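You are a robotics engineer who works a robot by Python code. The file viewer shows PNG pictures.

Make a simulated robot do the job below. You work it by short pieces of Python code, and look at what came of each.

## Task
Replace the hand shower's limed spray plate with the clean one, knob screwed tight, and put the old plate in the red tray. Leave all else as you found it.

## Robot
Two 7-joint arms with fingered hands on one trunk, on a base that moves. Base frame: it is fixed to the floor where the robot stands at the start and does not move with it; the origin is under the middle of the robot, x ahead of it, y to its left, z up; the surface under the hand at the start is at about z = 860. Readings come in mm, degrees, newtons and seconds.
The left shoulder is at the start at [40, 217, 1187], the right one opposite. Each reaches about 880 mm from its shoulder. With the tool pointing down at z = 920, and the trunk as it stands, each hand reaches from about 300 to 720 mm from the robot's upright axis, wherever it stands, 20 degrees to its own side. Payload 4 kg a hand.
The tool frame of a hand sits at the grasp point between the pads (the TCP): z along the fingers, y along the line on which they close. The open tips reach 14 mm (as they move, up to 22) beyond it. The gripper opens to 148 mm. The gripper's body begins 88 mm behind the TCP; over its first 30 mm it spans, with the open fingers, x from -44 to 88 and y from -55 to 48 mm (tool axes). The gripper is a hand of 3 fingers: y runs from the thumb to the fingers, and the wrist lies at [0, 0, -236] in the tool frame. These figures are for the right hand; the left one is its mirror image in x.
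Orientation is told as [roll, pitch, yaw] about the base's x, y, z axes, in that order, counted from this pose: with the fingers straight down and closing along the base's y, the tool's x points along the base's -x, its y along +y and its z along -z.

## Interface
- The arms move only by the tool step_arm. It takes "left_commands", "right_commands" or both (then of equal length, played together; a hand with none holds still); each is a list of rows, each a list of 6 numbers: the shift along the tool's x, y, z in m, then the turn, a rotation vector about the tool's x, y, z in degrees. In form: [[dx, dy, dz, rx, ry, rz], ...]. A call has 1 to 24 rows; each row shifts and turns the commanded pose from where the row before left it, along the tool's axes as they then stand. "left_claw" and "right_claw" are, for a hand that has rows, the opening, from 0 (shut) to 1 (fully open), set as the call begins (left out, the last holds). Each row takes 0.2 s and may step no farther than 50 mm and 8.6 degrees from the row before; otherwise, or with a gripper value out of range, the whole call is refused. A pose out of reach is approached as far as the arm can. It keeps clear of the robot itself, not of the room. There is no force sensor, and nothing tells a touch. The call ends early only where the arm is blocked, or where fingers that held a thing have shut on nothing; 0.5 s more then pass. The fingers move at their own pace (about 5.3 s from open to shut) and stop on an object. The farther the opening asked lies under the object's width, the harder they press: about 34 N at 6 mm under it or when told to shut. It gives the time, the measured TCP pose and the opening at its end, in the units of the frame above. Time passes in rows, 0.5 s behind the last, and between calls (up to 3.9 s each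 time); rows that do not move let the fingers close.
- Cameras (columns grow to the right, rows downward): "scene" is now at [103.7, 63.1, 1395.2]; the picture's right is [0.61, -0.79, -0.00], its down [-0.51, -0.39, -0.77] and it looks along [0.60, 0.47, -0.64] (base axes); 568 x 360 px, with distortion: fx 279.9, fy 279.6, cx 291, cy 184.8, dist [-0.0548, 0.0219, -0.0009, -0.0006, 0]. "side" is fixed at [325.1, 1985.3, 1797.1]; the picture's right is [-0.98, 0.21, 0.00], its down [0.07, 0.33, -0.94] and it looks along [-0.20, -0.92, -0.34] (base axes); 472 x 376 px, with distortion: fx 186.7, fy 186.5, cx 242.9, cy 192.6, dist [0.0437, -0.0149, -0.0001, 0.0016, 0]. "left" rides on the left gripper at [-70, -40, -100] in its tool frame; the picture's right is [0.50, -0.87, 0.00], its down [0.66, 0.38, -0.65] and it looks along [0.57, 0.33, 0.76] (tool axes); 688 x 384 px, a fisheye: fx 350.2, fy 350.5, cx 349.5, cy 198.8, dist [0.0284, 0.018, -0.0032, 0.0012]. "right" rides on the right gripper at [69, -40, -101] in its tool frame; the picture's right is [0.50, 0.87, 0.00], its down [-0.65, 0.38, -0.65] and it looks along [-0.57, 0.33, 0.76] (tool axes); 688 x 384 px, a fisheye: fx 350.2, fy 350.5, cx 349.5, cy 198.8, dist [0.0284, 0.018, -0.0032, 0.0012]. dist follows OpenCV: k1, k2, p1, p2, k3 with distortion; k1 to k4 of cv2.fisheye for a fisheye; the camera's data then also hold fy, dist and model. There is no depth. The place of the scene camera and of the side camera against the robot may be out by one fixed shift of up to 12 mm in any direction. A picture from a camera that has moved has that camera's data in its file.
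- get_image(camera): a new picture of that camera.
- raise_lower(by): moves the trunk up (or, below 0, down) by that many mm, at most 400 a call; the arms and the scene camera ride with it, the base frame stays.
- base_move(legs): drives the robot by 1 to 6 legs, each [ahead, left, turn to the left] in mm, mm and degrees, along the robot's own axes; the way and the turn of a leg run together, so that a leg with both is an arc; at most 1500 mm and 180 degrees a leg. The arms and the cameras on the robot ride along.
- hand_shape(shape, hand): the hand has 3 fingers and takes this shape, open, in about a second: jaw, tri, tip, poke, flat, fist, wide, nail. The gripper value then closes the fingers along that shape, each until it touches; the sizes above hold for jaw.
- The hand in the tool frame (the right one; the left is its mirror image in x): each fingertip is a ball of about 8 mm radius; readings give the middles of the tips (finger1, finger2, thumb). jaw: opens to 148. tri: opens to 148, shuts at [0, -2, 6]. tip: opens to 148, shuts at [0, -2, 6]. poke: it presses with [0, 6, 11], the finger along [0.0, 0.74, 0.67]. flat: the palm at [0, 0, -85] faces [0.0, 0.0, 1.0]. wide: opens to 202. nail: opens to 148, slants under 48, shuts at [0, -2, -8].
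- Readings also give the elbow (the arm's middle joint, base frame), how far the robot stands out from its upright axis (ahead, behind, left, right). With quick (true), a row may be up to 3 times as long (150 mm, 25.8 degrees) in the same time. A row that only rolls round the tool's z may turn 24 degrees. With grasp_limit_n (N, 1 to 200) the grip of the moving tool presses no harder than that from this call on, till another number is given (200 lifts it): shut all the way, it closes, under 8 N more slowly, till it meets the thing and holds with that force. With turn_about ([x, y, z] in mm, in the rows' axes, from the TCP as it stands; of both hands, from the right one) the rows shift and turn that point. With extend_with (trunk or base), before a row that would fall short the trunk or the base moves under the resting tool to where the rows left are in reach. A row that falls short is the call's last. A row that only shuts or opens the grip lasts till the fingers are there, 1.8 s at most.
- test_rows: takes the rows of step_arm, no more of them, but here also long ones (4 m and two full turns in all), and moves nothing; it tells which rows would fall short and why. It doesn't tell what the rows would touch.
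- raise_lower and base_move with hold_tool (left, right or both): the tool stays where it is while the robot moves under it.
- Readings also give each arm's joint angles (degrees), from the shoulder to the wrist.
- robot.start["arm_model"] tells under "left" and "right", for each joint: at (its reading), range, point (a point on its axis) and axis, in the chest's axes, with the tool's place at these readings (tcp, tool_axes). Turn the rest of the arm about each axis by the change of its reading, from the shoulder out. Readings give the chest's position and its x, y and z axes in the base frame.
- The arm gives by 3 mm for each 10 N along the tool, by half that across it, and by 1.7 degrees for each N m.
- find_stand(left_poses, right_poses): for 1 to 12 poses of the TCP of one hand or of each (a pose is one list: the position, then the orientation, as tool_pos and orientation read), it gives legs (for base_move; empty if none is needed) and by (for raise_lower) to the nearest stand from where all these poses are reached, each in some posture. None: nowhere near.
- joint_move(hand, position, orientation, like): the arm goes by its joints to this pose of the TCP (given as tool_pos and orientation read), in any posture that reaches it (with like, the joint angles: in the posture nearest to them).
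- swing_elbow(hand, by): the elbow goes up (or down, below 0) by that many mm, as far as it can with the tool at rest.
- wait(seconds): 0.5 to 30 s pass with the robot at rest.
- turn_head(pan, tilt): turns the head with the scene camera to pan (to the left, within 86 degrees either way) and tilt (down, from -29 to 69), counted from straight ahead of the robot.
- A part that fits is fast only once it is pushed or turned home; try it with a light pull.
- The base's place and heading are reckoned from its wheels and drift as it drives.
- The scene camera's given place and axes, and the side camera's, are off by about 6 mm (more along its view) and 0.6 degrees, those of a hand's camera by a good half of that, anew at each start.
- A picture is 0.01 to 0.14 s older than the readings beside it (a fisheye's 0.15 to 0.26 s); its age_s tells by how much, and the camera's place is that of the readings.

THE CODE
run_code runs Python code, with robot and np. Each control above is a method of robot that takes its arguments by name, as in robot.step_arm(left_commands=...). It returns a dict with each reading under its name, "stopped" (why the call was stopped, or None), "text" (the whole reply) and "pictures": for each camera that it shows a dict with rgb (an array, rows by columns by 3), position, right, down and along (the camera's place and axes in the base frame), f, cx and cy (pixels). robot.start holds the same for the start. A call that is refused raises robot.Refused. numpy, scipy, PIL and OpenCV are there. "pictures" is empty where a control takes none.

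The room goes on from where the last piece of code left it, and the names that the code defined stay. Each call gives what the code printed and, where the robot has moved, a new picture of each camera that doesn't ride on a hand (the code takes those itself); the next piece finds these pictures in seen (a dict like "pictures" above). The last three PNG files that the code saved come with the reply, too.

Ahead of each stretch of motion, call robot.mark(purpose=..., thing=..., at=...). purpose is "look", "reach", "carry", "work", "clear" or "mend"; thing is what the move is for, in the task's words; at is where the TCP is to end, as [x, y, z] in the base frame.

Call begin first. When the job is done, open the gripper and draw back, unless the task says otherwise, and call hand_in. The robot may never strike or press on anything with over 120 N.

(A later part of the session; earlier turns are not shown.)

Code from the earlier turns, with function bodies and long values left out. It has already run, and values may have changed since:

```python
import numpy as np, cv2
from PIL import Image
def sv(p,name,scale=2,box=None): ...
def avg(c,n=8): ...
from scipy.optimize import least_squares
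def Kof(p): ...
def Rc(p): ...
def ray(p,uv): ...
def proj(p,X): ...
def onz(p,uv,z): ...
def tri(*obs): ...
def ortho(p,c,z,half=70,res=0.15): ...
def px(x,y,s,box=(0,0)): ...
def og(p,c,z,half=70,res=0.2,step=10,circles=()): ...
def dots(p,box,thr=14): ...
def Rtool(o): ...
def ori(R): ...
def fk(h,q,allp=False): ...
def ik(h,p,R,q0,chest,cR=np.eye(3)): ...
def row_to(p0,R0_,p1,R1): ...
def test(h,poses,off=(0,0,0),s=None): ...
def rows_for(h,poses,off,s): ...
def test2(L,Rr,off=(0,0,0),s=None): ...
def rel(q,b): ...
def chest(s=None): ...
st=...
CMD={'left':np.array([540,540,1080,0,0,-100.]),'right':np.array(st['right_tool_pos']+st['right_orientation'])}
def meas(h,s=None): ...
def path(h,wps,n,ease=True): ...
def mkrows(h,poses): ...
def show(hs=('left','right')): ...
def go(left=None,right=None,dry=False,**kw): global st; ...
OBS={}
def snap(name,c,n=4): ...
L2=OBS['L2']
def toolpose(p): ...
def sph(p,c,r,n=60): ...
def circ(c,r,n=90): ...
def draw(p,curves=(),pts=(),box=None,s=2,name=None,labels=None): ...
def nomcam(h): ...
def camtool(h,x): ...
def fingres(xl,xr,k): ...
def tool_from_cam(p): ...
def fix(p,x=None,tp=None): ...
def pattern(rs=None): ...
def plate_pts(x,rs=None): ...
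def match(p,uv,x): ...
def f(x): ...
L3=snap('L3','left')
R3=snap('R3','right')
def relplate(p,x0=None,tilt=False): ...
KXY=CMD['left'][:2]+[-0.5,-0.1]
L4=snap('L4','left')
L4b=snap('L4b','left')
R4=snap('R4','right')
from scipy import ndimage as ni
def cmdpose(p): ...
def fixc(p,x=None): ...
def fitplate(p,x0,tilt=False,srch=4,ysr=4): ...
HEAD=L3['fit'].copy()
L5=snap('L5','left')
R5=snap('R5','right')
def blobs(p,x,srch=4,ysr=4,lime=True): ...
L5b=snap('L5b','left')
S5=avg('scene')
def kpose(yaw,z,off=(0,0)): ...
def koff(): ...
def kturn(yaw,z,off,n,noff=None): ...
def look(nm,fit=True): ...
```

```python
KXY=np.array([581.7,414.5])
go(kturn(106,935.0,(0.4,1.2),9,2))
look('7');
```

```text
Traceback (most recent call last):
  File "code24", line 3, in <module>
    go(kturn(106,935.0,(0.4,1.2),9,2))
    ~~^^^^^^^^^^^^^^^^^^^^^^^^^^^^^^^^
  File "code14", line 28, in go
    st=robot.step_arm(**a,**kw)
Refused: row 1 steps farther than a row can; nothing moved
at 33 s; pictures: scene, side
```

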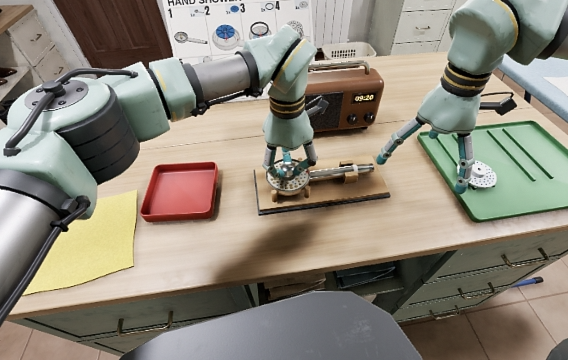

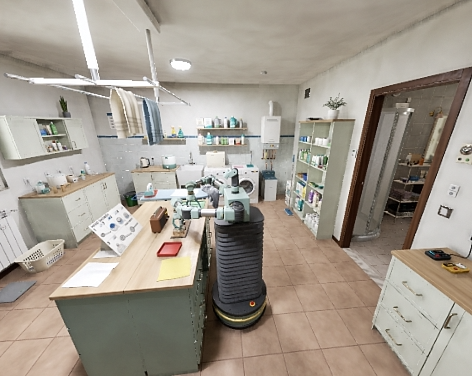

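```python
ps=kturn(-17,934.6,(0.4,1.2),2)+[kpose(-17+15.375*i,934.6+0.06*i,(0.4,1.2)) for i in range(1,9)]
try:
    go(ps)
except robot.Refused as e:
    print(e)
    go(kturn(106,935.0,(0.4,1.2),17,2))
look('7');
```

```text
t 36.0 stopped None
left cmd [582.74 415.22 935.08   0.     0.   106.  ] meas [583.3 413.8 934.    0.   -0.1 106. ] open 27.1 
   q [83.4, -10.5, -80.4, 60.4, -141.0, 118.2, 46.0] tips [[-20.6, 4.7, 4.6], [13.2, 14.9, 3.8], [0.3, -17.0, 4.4]]
cam pose [583.25 412.47 935.19] dev [ 0.53 -2.08 -0.48]
plate [580.52 414.45 909.41 -95.38  -0.29  -0.29] minus tool [ -2.22  -0.76 -25.67] n 21 rms 0.33
knob in tool [-0.01  2.41  5.67]
at 36 s; pictures: scene, side, b.png
```

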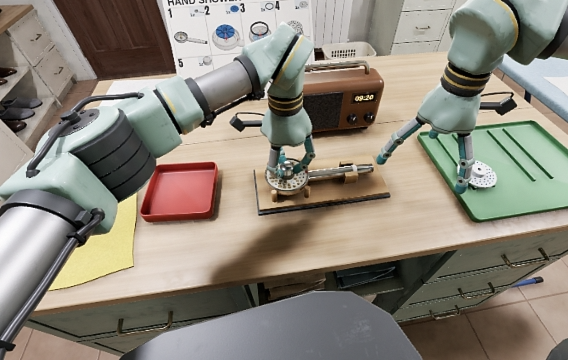

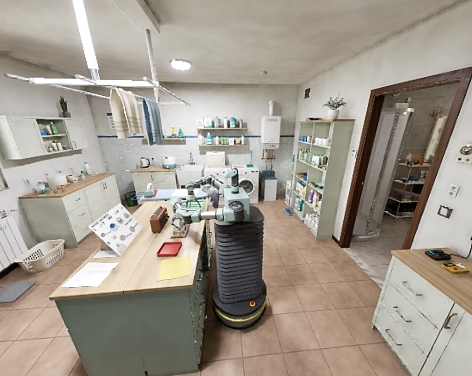

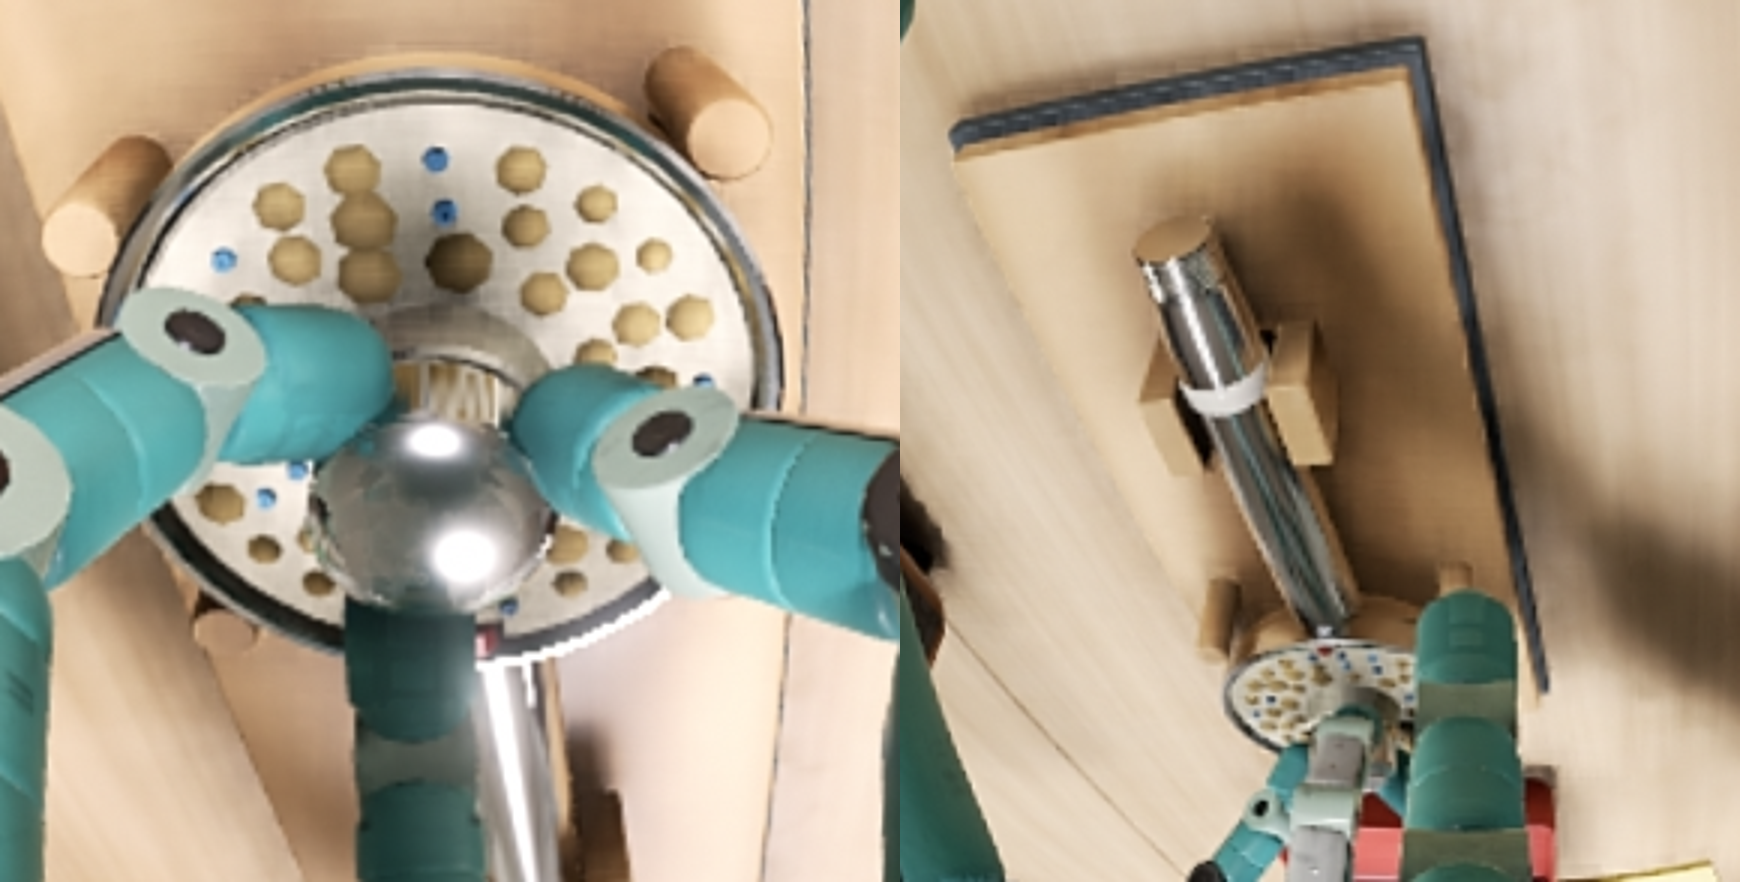

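```python
print([l for l in st['text'].split('\n') if 'allow' in l])
KXY=np.array([581.5,413.8])
go(kturn(224,935.0,(0.0,2.2),7,4))
print([l for l in st['text'].split('\n') if 'allow' in l])
look('8');
```

```text
["left joints allow a turn about the tool's z of: [230.0, -130.0]"]
t 38.0 stopped None
left cmd [579.97 415.38 935.     0.     0.   224.  ] meas [ 580.9  418.2  933.2   -0.4   -0.1 -135.9] open 24.6 
   q [81.8, -10.4, -77.9, 61.3, -145.4, 121.4, 162.5] tips [[-20.5, -4.6, 3.5], [-1.4, 24.6, -0.4], [0.2, -13.5, 2.6]]
["left joints allow a turn about the tool's z of: [340.0, -20.0]"]
cam pose [580.74 417.57 933.27] dev [ 0.85  2.5  -1.76]
plate [582.66 410.59 912.59 -94.74  -0.57  -1.83] minus tool [  2.69  -4.79 -22.41] n 10 rms 0.31
knob in tool [-1.72  4.73  2.41]
at 38 s; pictures: scene, side, b.png
```

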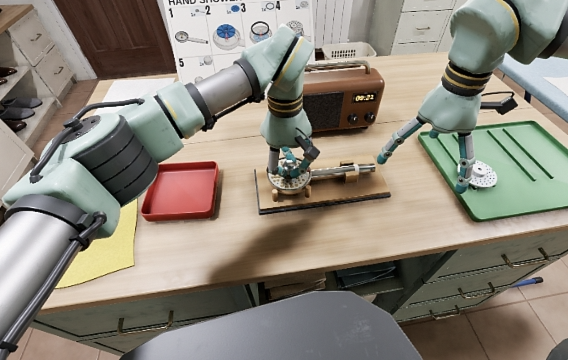

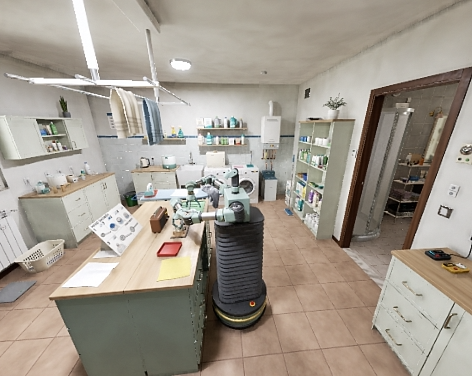

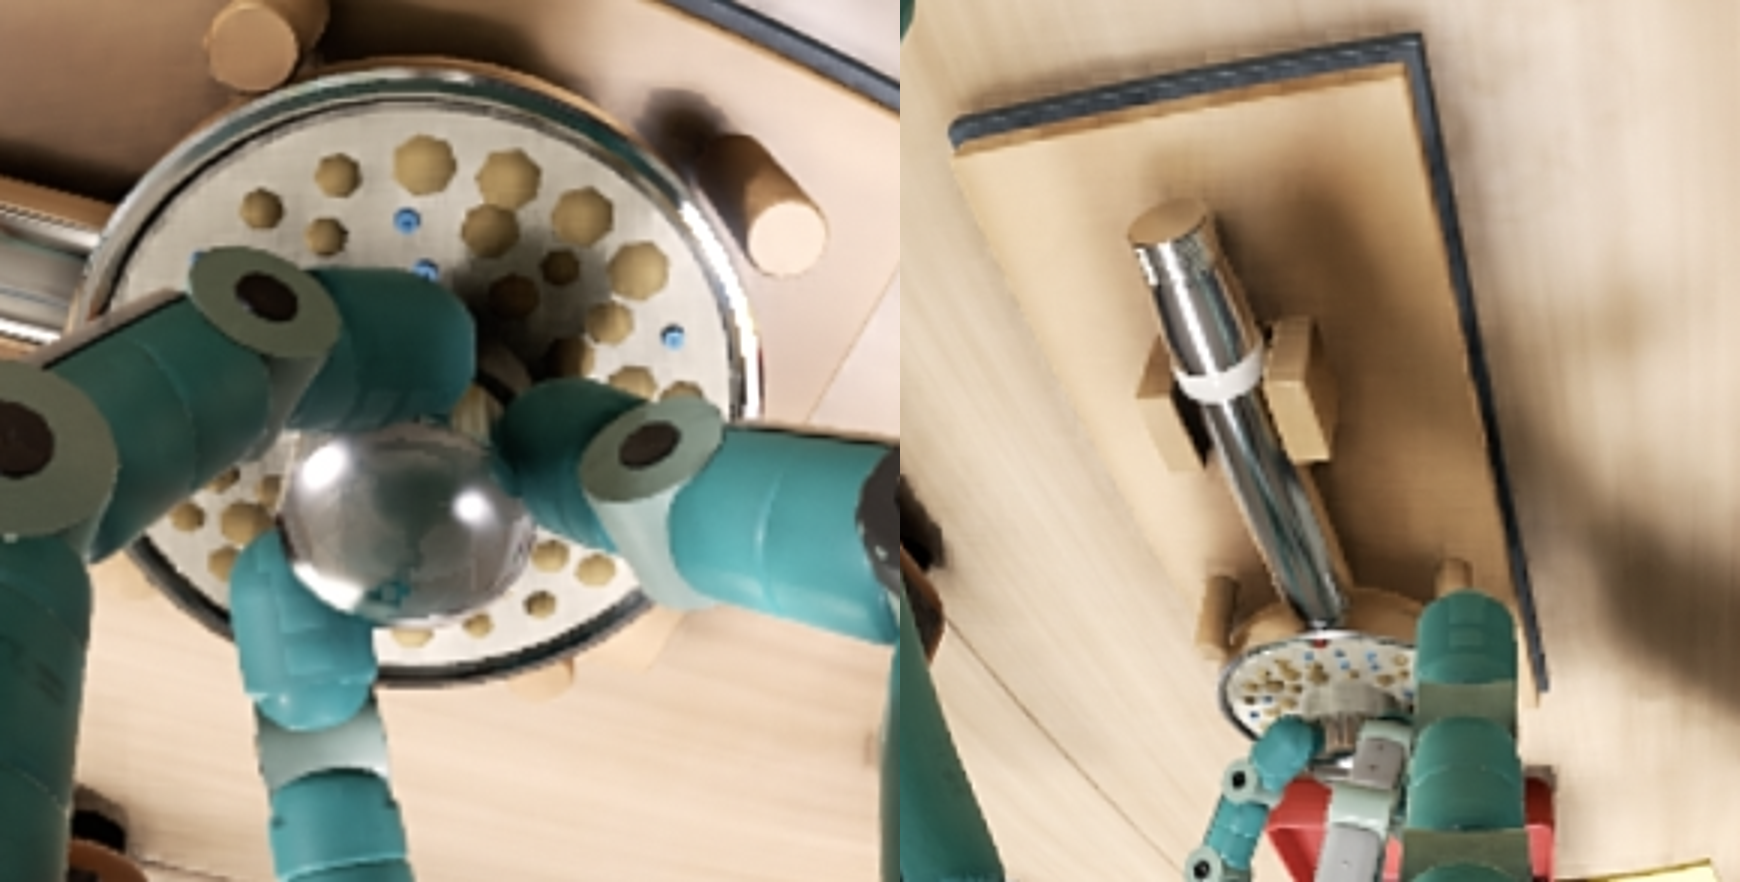

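```python
c=CMD['left'].copy()
KXY=np.array([582.0,414.2])
go([c],left_claw=0.32)
ps=kturn(216,935,(0,0),1)+[kpose(216-318*i/14,935,(0,0)) for i in range(1,15)]
go(ps)
l,r=look('9')
Image.fromarray(np.hstack([draw(p,box=(260,280,360,370),s=8) for p in (R3,r)])).save('c.png')
Image.fromarray(np.hstack([draw(p,box=(290,80,420,220),s=6) for p in (L3,l)])).save('a.png')
```

```text
t 39.5 stopped None
left cmd [579.97 415.38 935.     0.     0.   224.  ] meas [ 580.9  415.6  935.5   -0.2    0.  -135.9] open 47.0 
   q [82.0, -10.6, -77.8, 61.2, -145.4, 121.3, 162.5] tips [[-27.0, 14.5, 6.1], [27.1, 15.5, 7.1], [-0.2, -31.9, 6.0]]
t 43.3 stopped None
left cmd [ 582.   414.2  935.     0.     0.  -102. ] meas [ 582.8  413.7  935.3    0.     0.2 -102.1] open 47.6 
   q [97.4, -11.6, -106.8, 60.3, -102.4, 93.2, -150.4] tips [[-27.0, 14.5, 6.1], [27.1, 15.5, 7.1], [-0.2, -31.9, 6.0]]
cam pose [582.53 412.03 935.98] dev [ 0.67 -1.33  0.64]
plate [582.36 415.52 909.36 -95.88  -0.53  -0.29] minus tool [  0.36   1.32 -25.64] n 21 rms 0.36
knob in tool [ 1.52 -0.06  5.64]
at 43 s; pictures: scene, side, b.png, c.png, a.png
```

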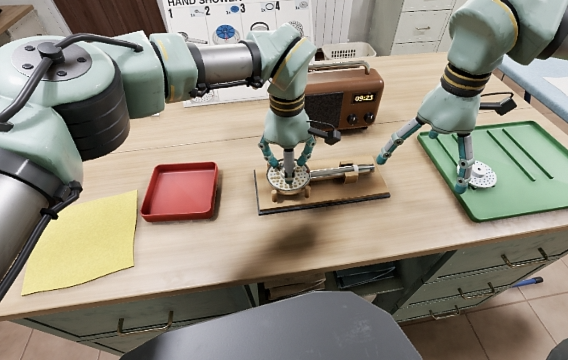

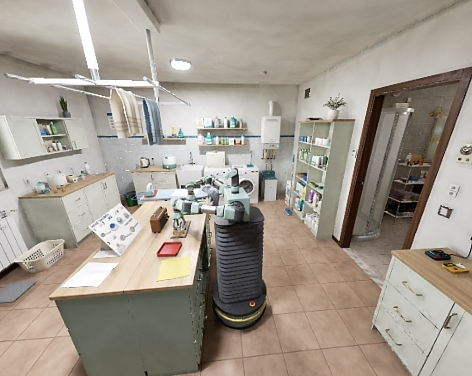

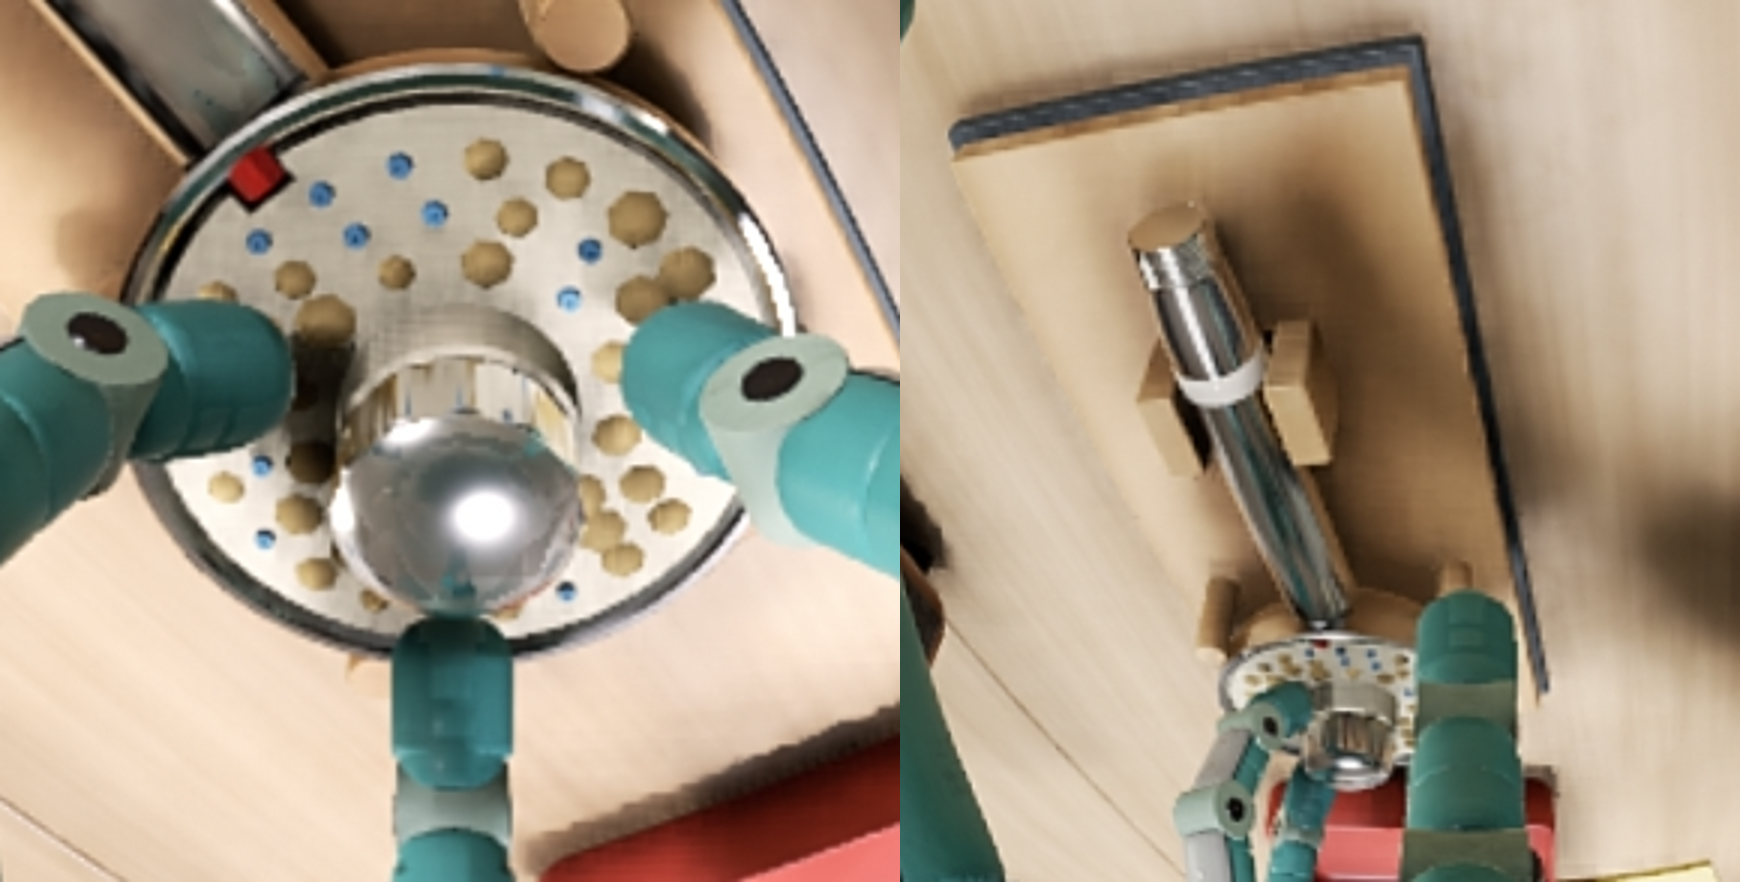

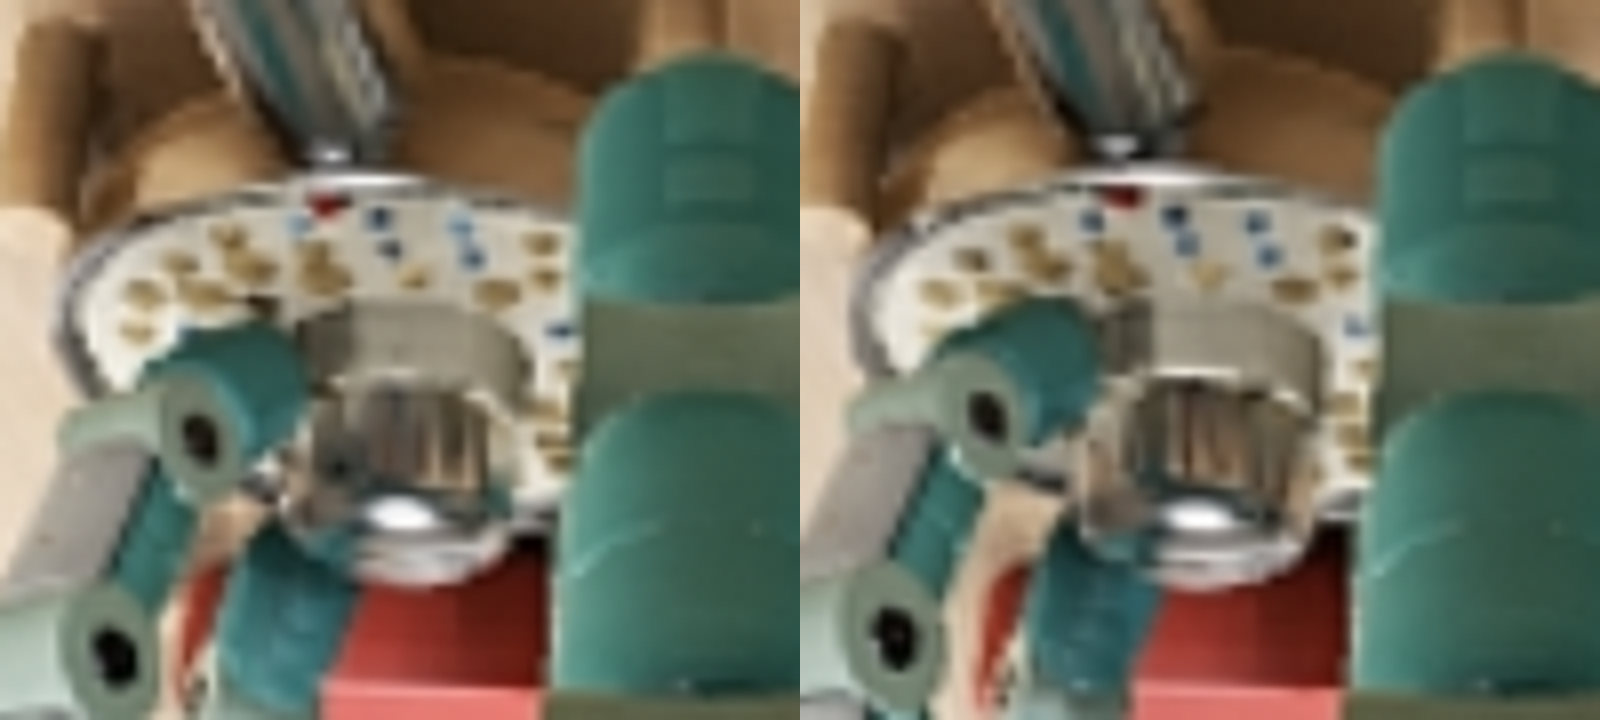

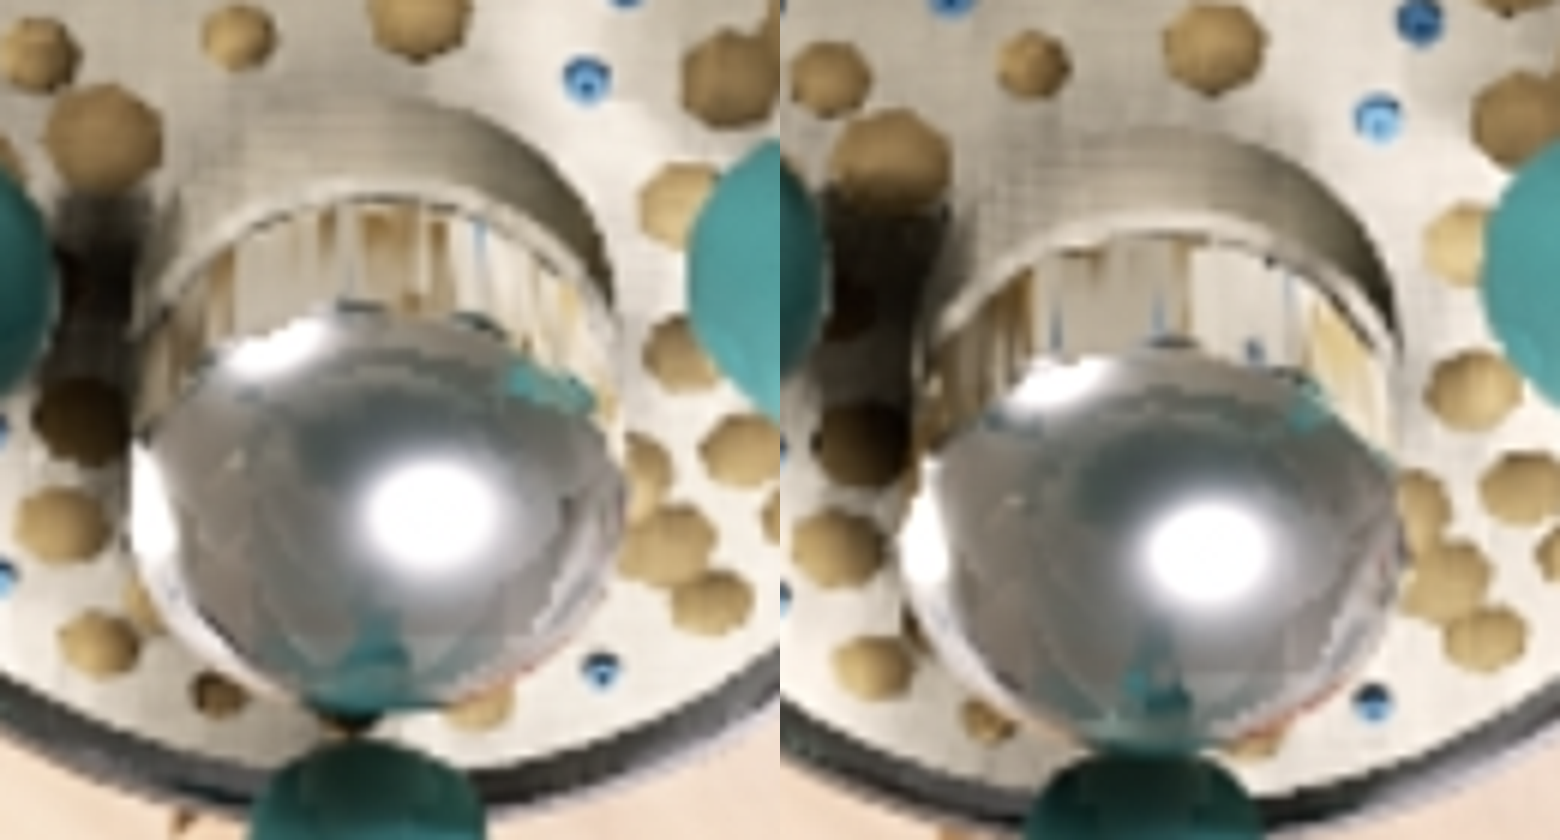

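```python
KXY=np.array([582.2,414.8])
go([kpose(-108,935,(0,0))],left_claw=0.0,grasp_limit_n=12)
l,r=look('10')
go(kturn(52,935.8,(0,0.5),8))
l2,r2=look('11')
Image.fromarray(np.hstack([draw(p,box=(290,80,420,220),s=6) for p in (l,l2)])).save('a.png')
```

```text
t 44.1 stopped None
left cmd [ 582.2  414.8  935.     0.     0.  -108. ] meas [ 582.3  415.2  936.1   -0.3    0.1 -108. ] open 27.7 
   q [97.7, -11.5, -107.1, 60.4, -101.9, 93.0, -156.4] tips [[-21.2, 11.7, 6.1], [18.1, 10.6, 6.2], [0.5, -22.0, 6.3]]
cam pose [583.37 414.76 935.08] dev [0.63 0.18 0.59]
plate [582.81 414.61 908.99 -95.8   -0.15  -0.23] minus tool [  0.61  -0.19 -26.01] n 19 rms 0.37
knob in tool [0.03 0.55 6.01]
t 46.4 stopped None
left cmd [582.59 414.49 935.8    0.     0.    52.  ] meas [582.1 412.7 936.4   0.    0.2  52. ] open 26.2 
   q [92.3, -10.3, -96.8, 60.7, -116.2, 101.9, 1.1] tips [[-19.3, 10.9, 4.8], [15.9, 9.5, 5.3], [0.1, -20.4, 4.8]]
cam pose [580.64 410.84 935.29] dev [-1.23 -2.72  0.05]
plate [582.59 415.72 910.01 -94.98  -0.3    0.94] minus tool [ -0.01   1.23 -25.79] n 24 rms 0.35
knob in tool [-1.25  0.56  5.79]
at 46 s; pictures: scene, side, b.png, a.png
```

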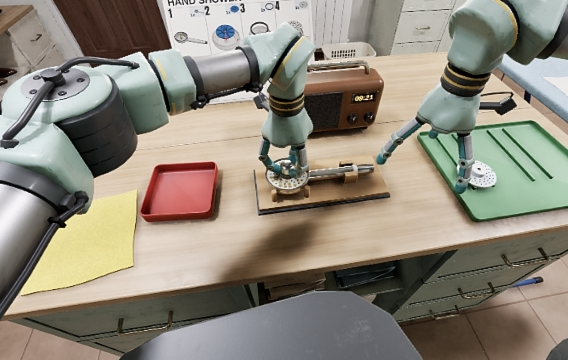

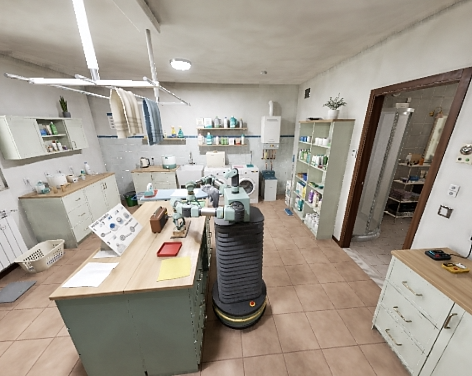

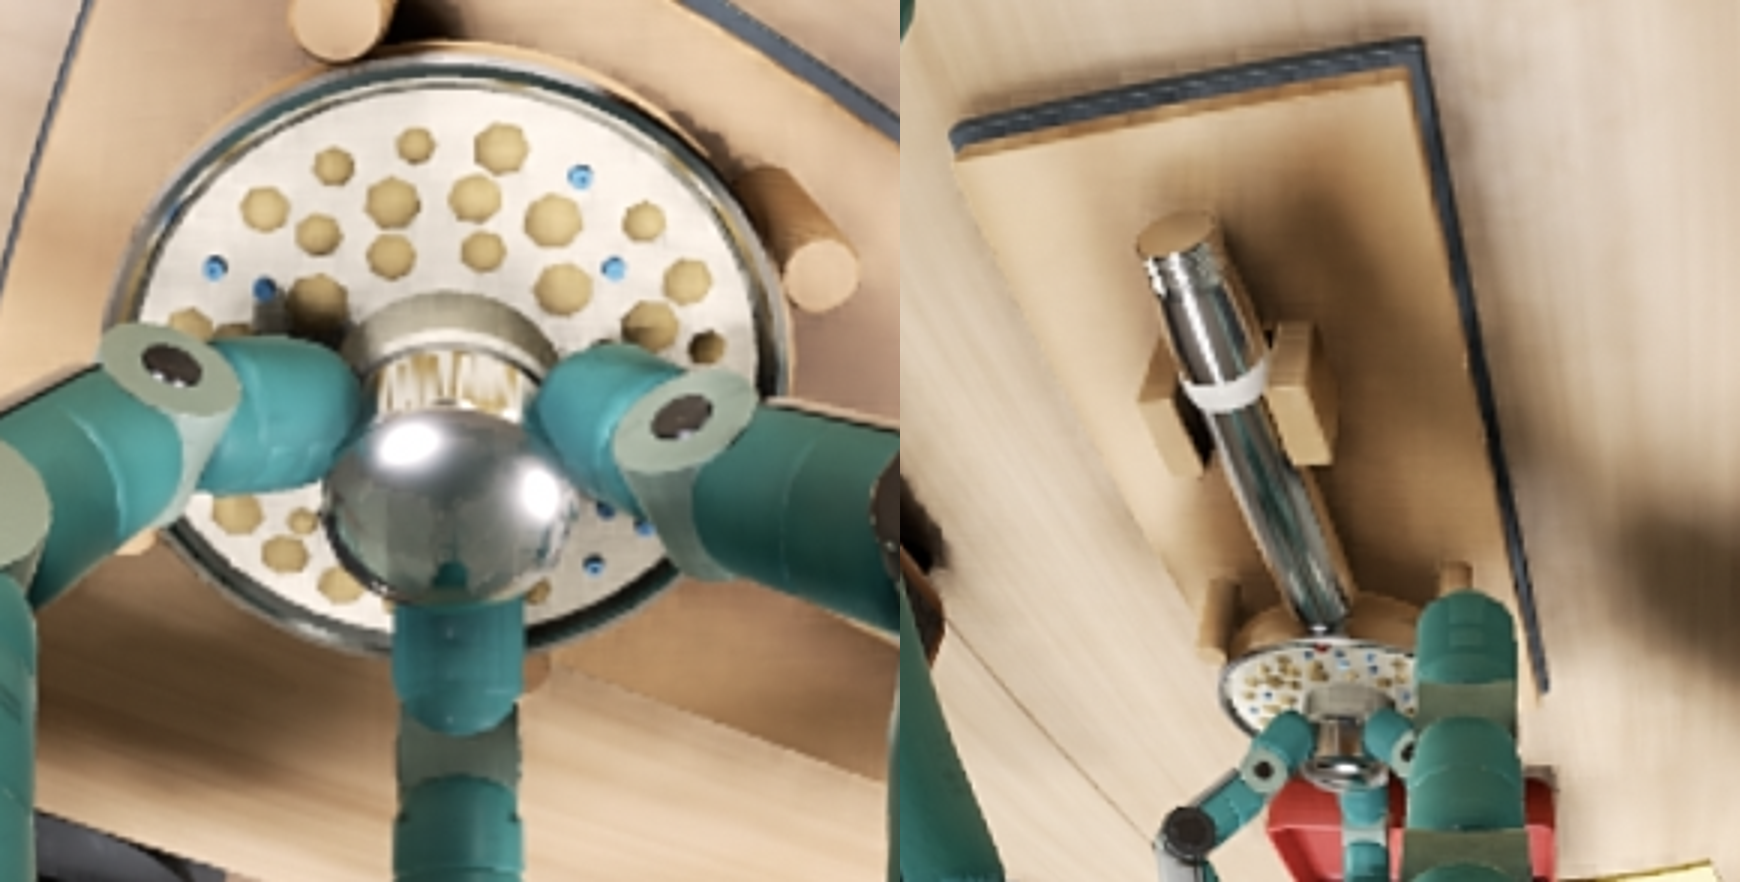

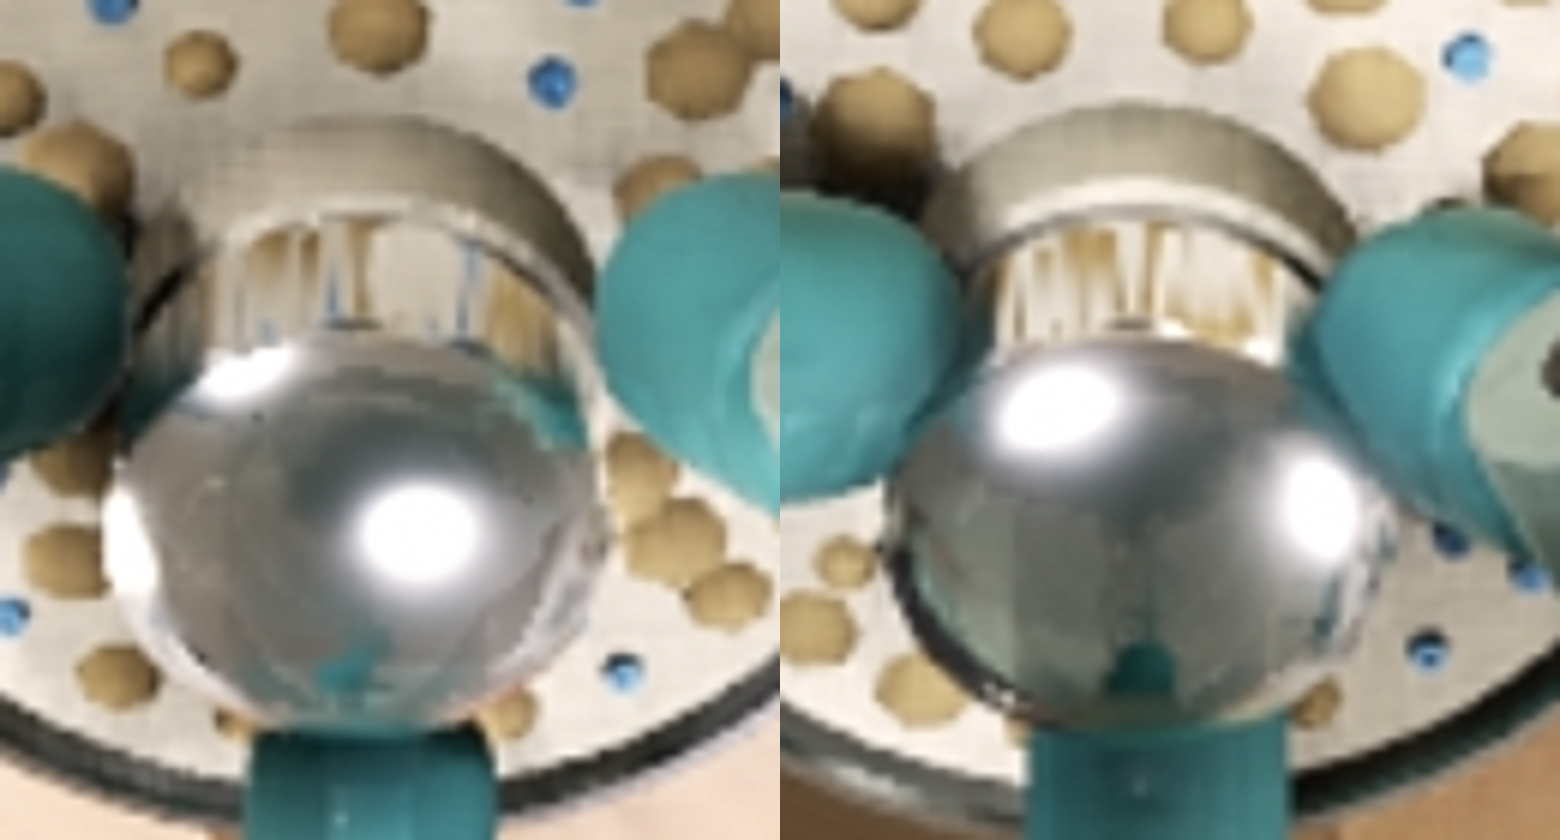

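```python
go(kturn(222,938.0,(-0.8,0.5),9))
l3,r3=look('12')
Image.fromarray(np.hstack([draw(p,box=(290,80,420,220),s=6) for p in (l2,l3)])).save('a.png')
Image.fromarray(np.hstack([draw(p,box=(260,280,360,370),s=8) for p in (r2,r3)])).save('c.png')
```

```text
t 48.8 stopped None
left cmd [582.46 415.71 938.     0.     0.   222.  ] meas [ 582.6  415.   936.6   -0.2   -0.1 -137.9] open 26.2 
   q [82.8, -10.4, -79.4, 60.7, -142.5, 119.2, 161.4] tips [[-19.6, 9.4, 6.2], [14.6, 10.0, 5.4], [0.4, -20.1, 6.1]]
cam pose [582.65 414.88 938.01] dev [ 0.17 -0.77 -0.7 ]
plate [581.95 414.36 911.25 -94.09  -0.39  -0.69] minus tool [ -0.51  -1.35 -26.75] n 19 rms 0.26
knob in tool [-1.37  0.4   6.75]
at 49 s; pictures: scene, side, b.png, a.png, c.png
```

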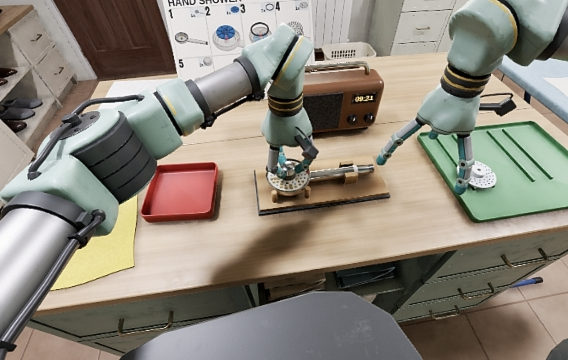

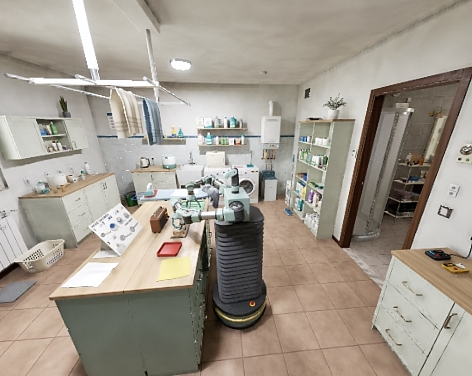

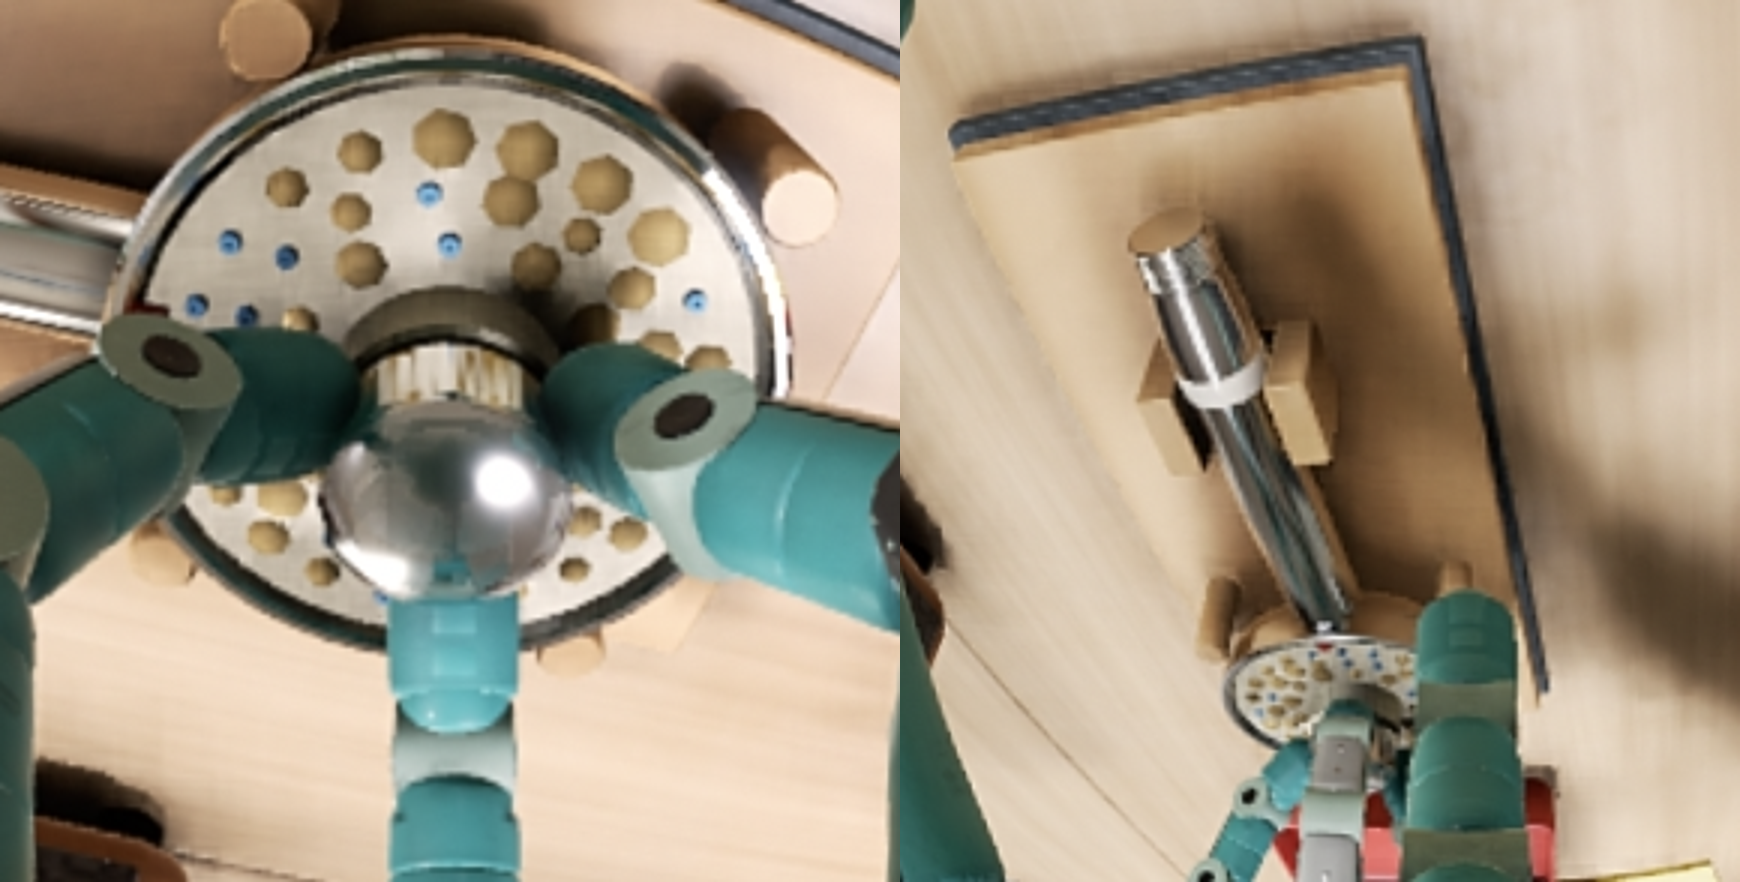

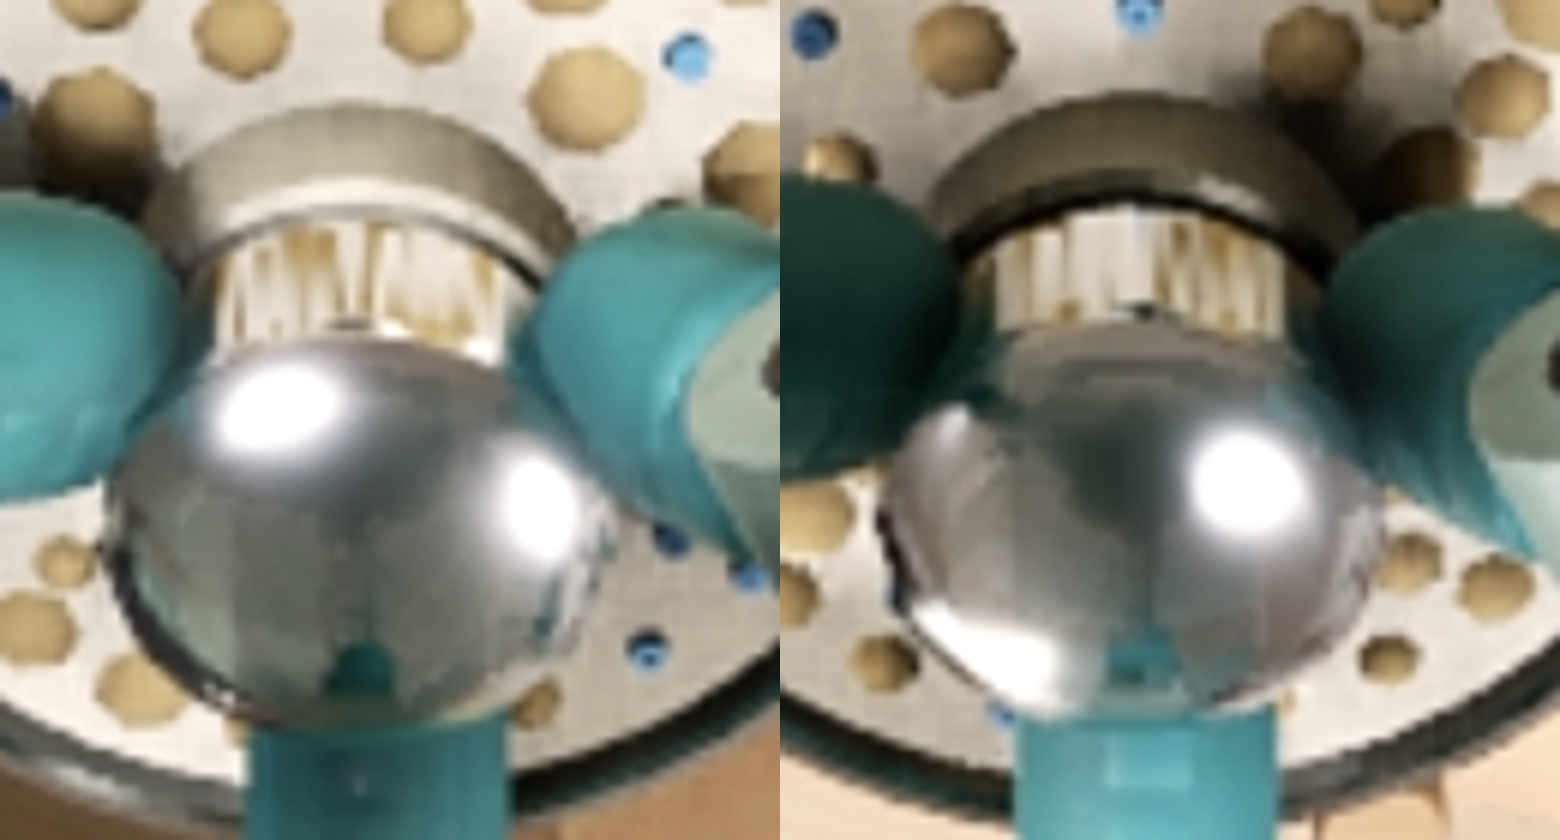

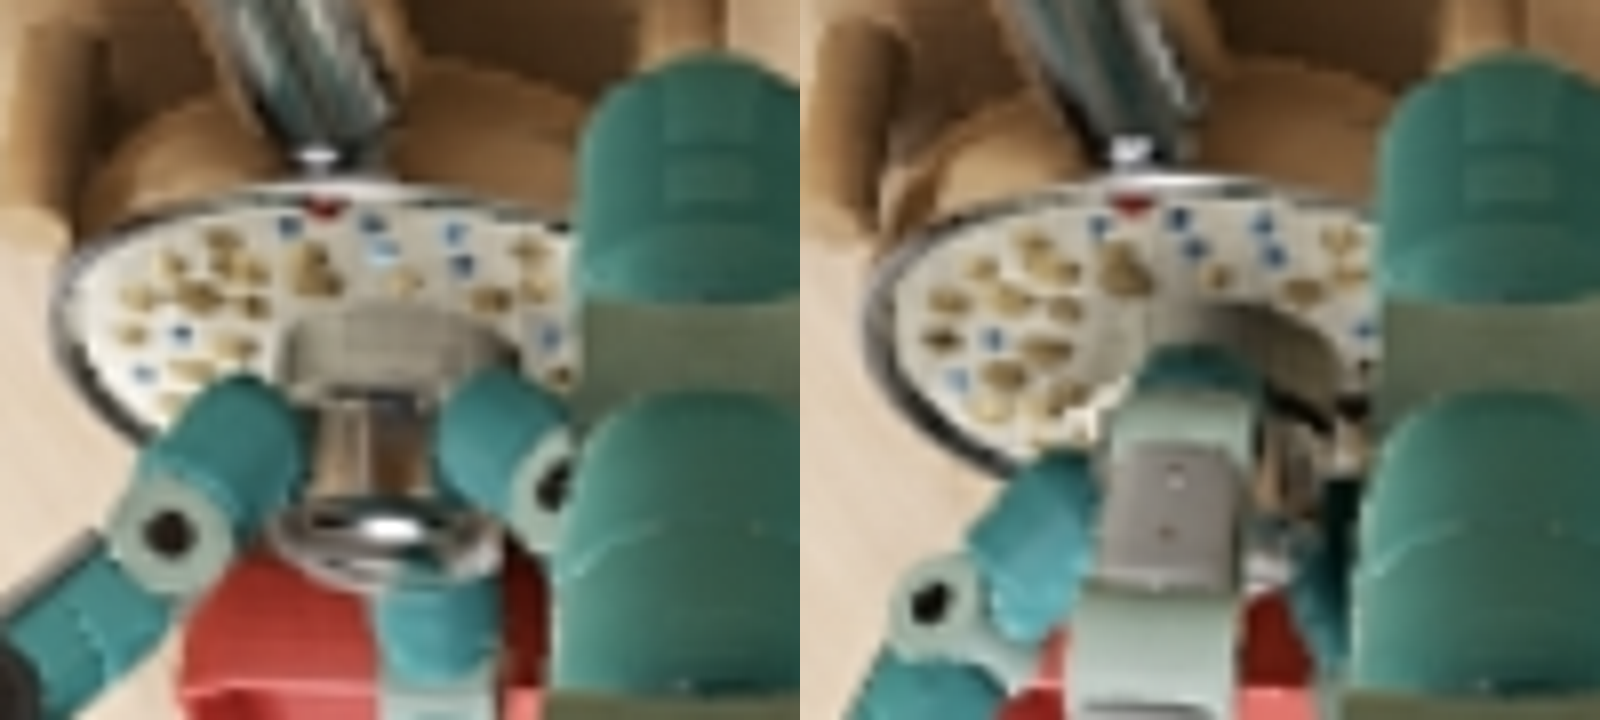

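```python
def rewind(z,to=-108):
    y0=CMD['left'][5]
    ps=[kpose(y0,z,(0,0)),kpose(y0,z,(0,0))]+[kpose(y0+(to-y0)*i/15,z,(0,0)) for i in range(1,16)]
    go(ps,left_claw=0.30)
rewind(936.2)
l,r=look('13')
def knobview(p,h,box=(285,80,415,220),s=5):
    x=p['fit'];q=fixc(p);n=np.array([np.radians(x[5]),-np.radians(x[4]),1]) if len(x)>4 else np.array([0,0,1.])
    n=np.array([0,0,1.])
    return draw(q,[circ(x[:3],17),circ(x[:3]+11*n,17),circ(x[:3]+(11+h)*n,15),circ(x[:3]+(26+h)*n,15)],box=box,s=s)
Image.fromarray(np.hstack([knobview(p,0) for p in (L3,OBS['L9'],l)])).save('a.png')
Image.fromarray(np.hstack([draw(p,box=(260,280,360,370),s=6) for p in (R3,OBS['R9'],r)])).save('c.png')
```

```text
t 52.8 stopped None
left cmd [ 582.2  414.8  936.2    0.     0.  -108. ] meas [ 583.9  415.2  935.6   -0.1    0.1 -107.7] open 44.8 
   q [98.3, -11.6, -108.1, 60.6, -100.4, 92.0, -156.1] tips [[-26.1, 15.0, 5.8], [25.7, 14.8, 5.7], [0.3, -30.1, 6.7]]
cam pose [583.65 414.   935.34] dev [ 1.57 -0.2  -0.73]
plate [581.33 414.84 910.89 -95.96   0.11   0.29] minus tool [ -0.87   0.04 -25.31] n 19 rms 0.32
knob in tool [-0.24 -0.73  5.31]
at 53 s; pictures: scene, side, b.png, a.png, c.png
```

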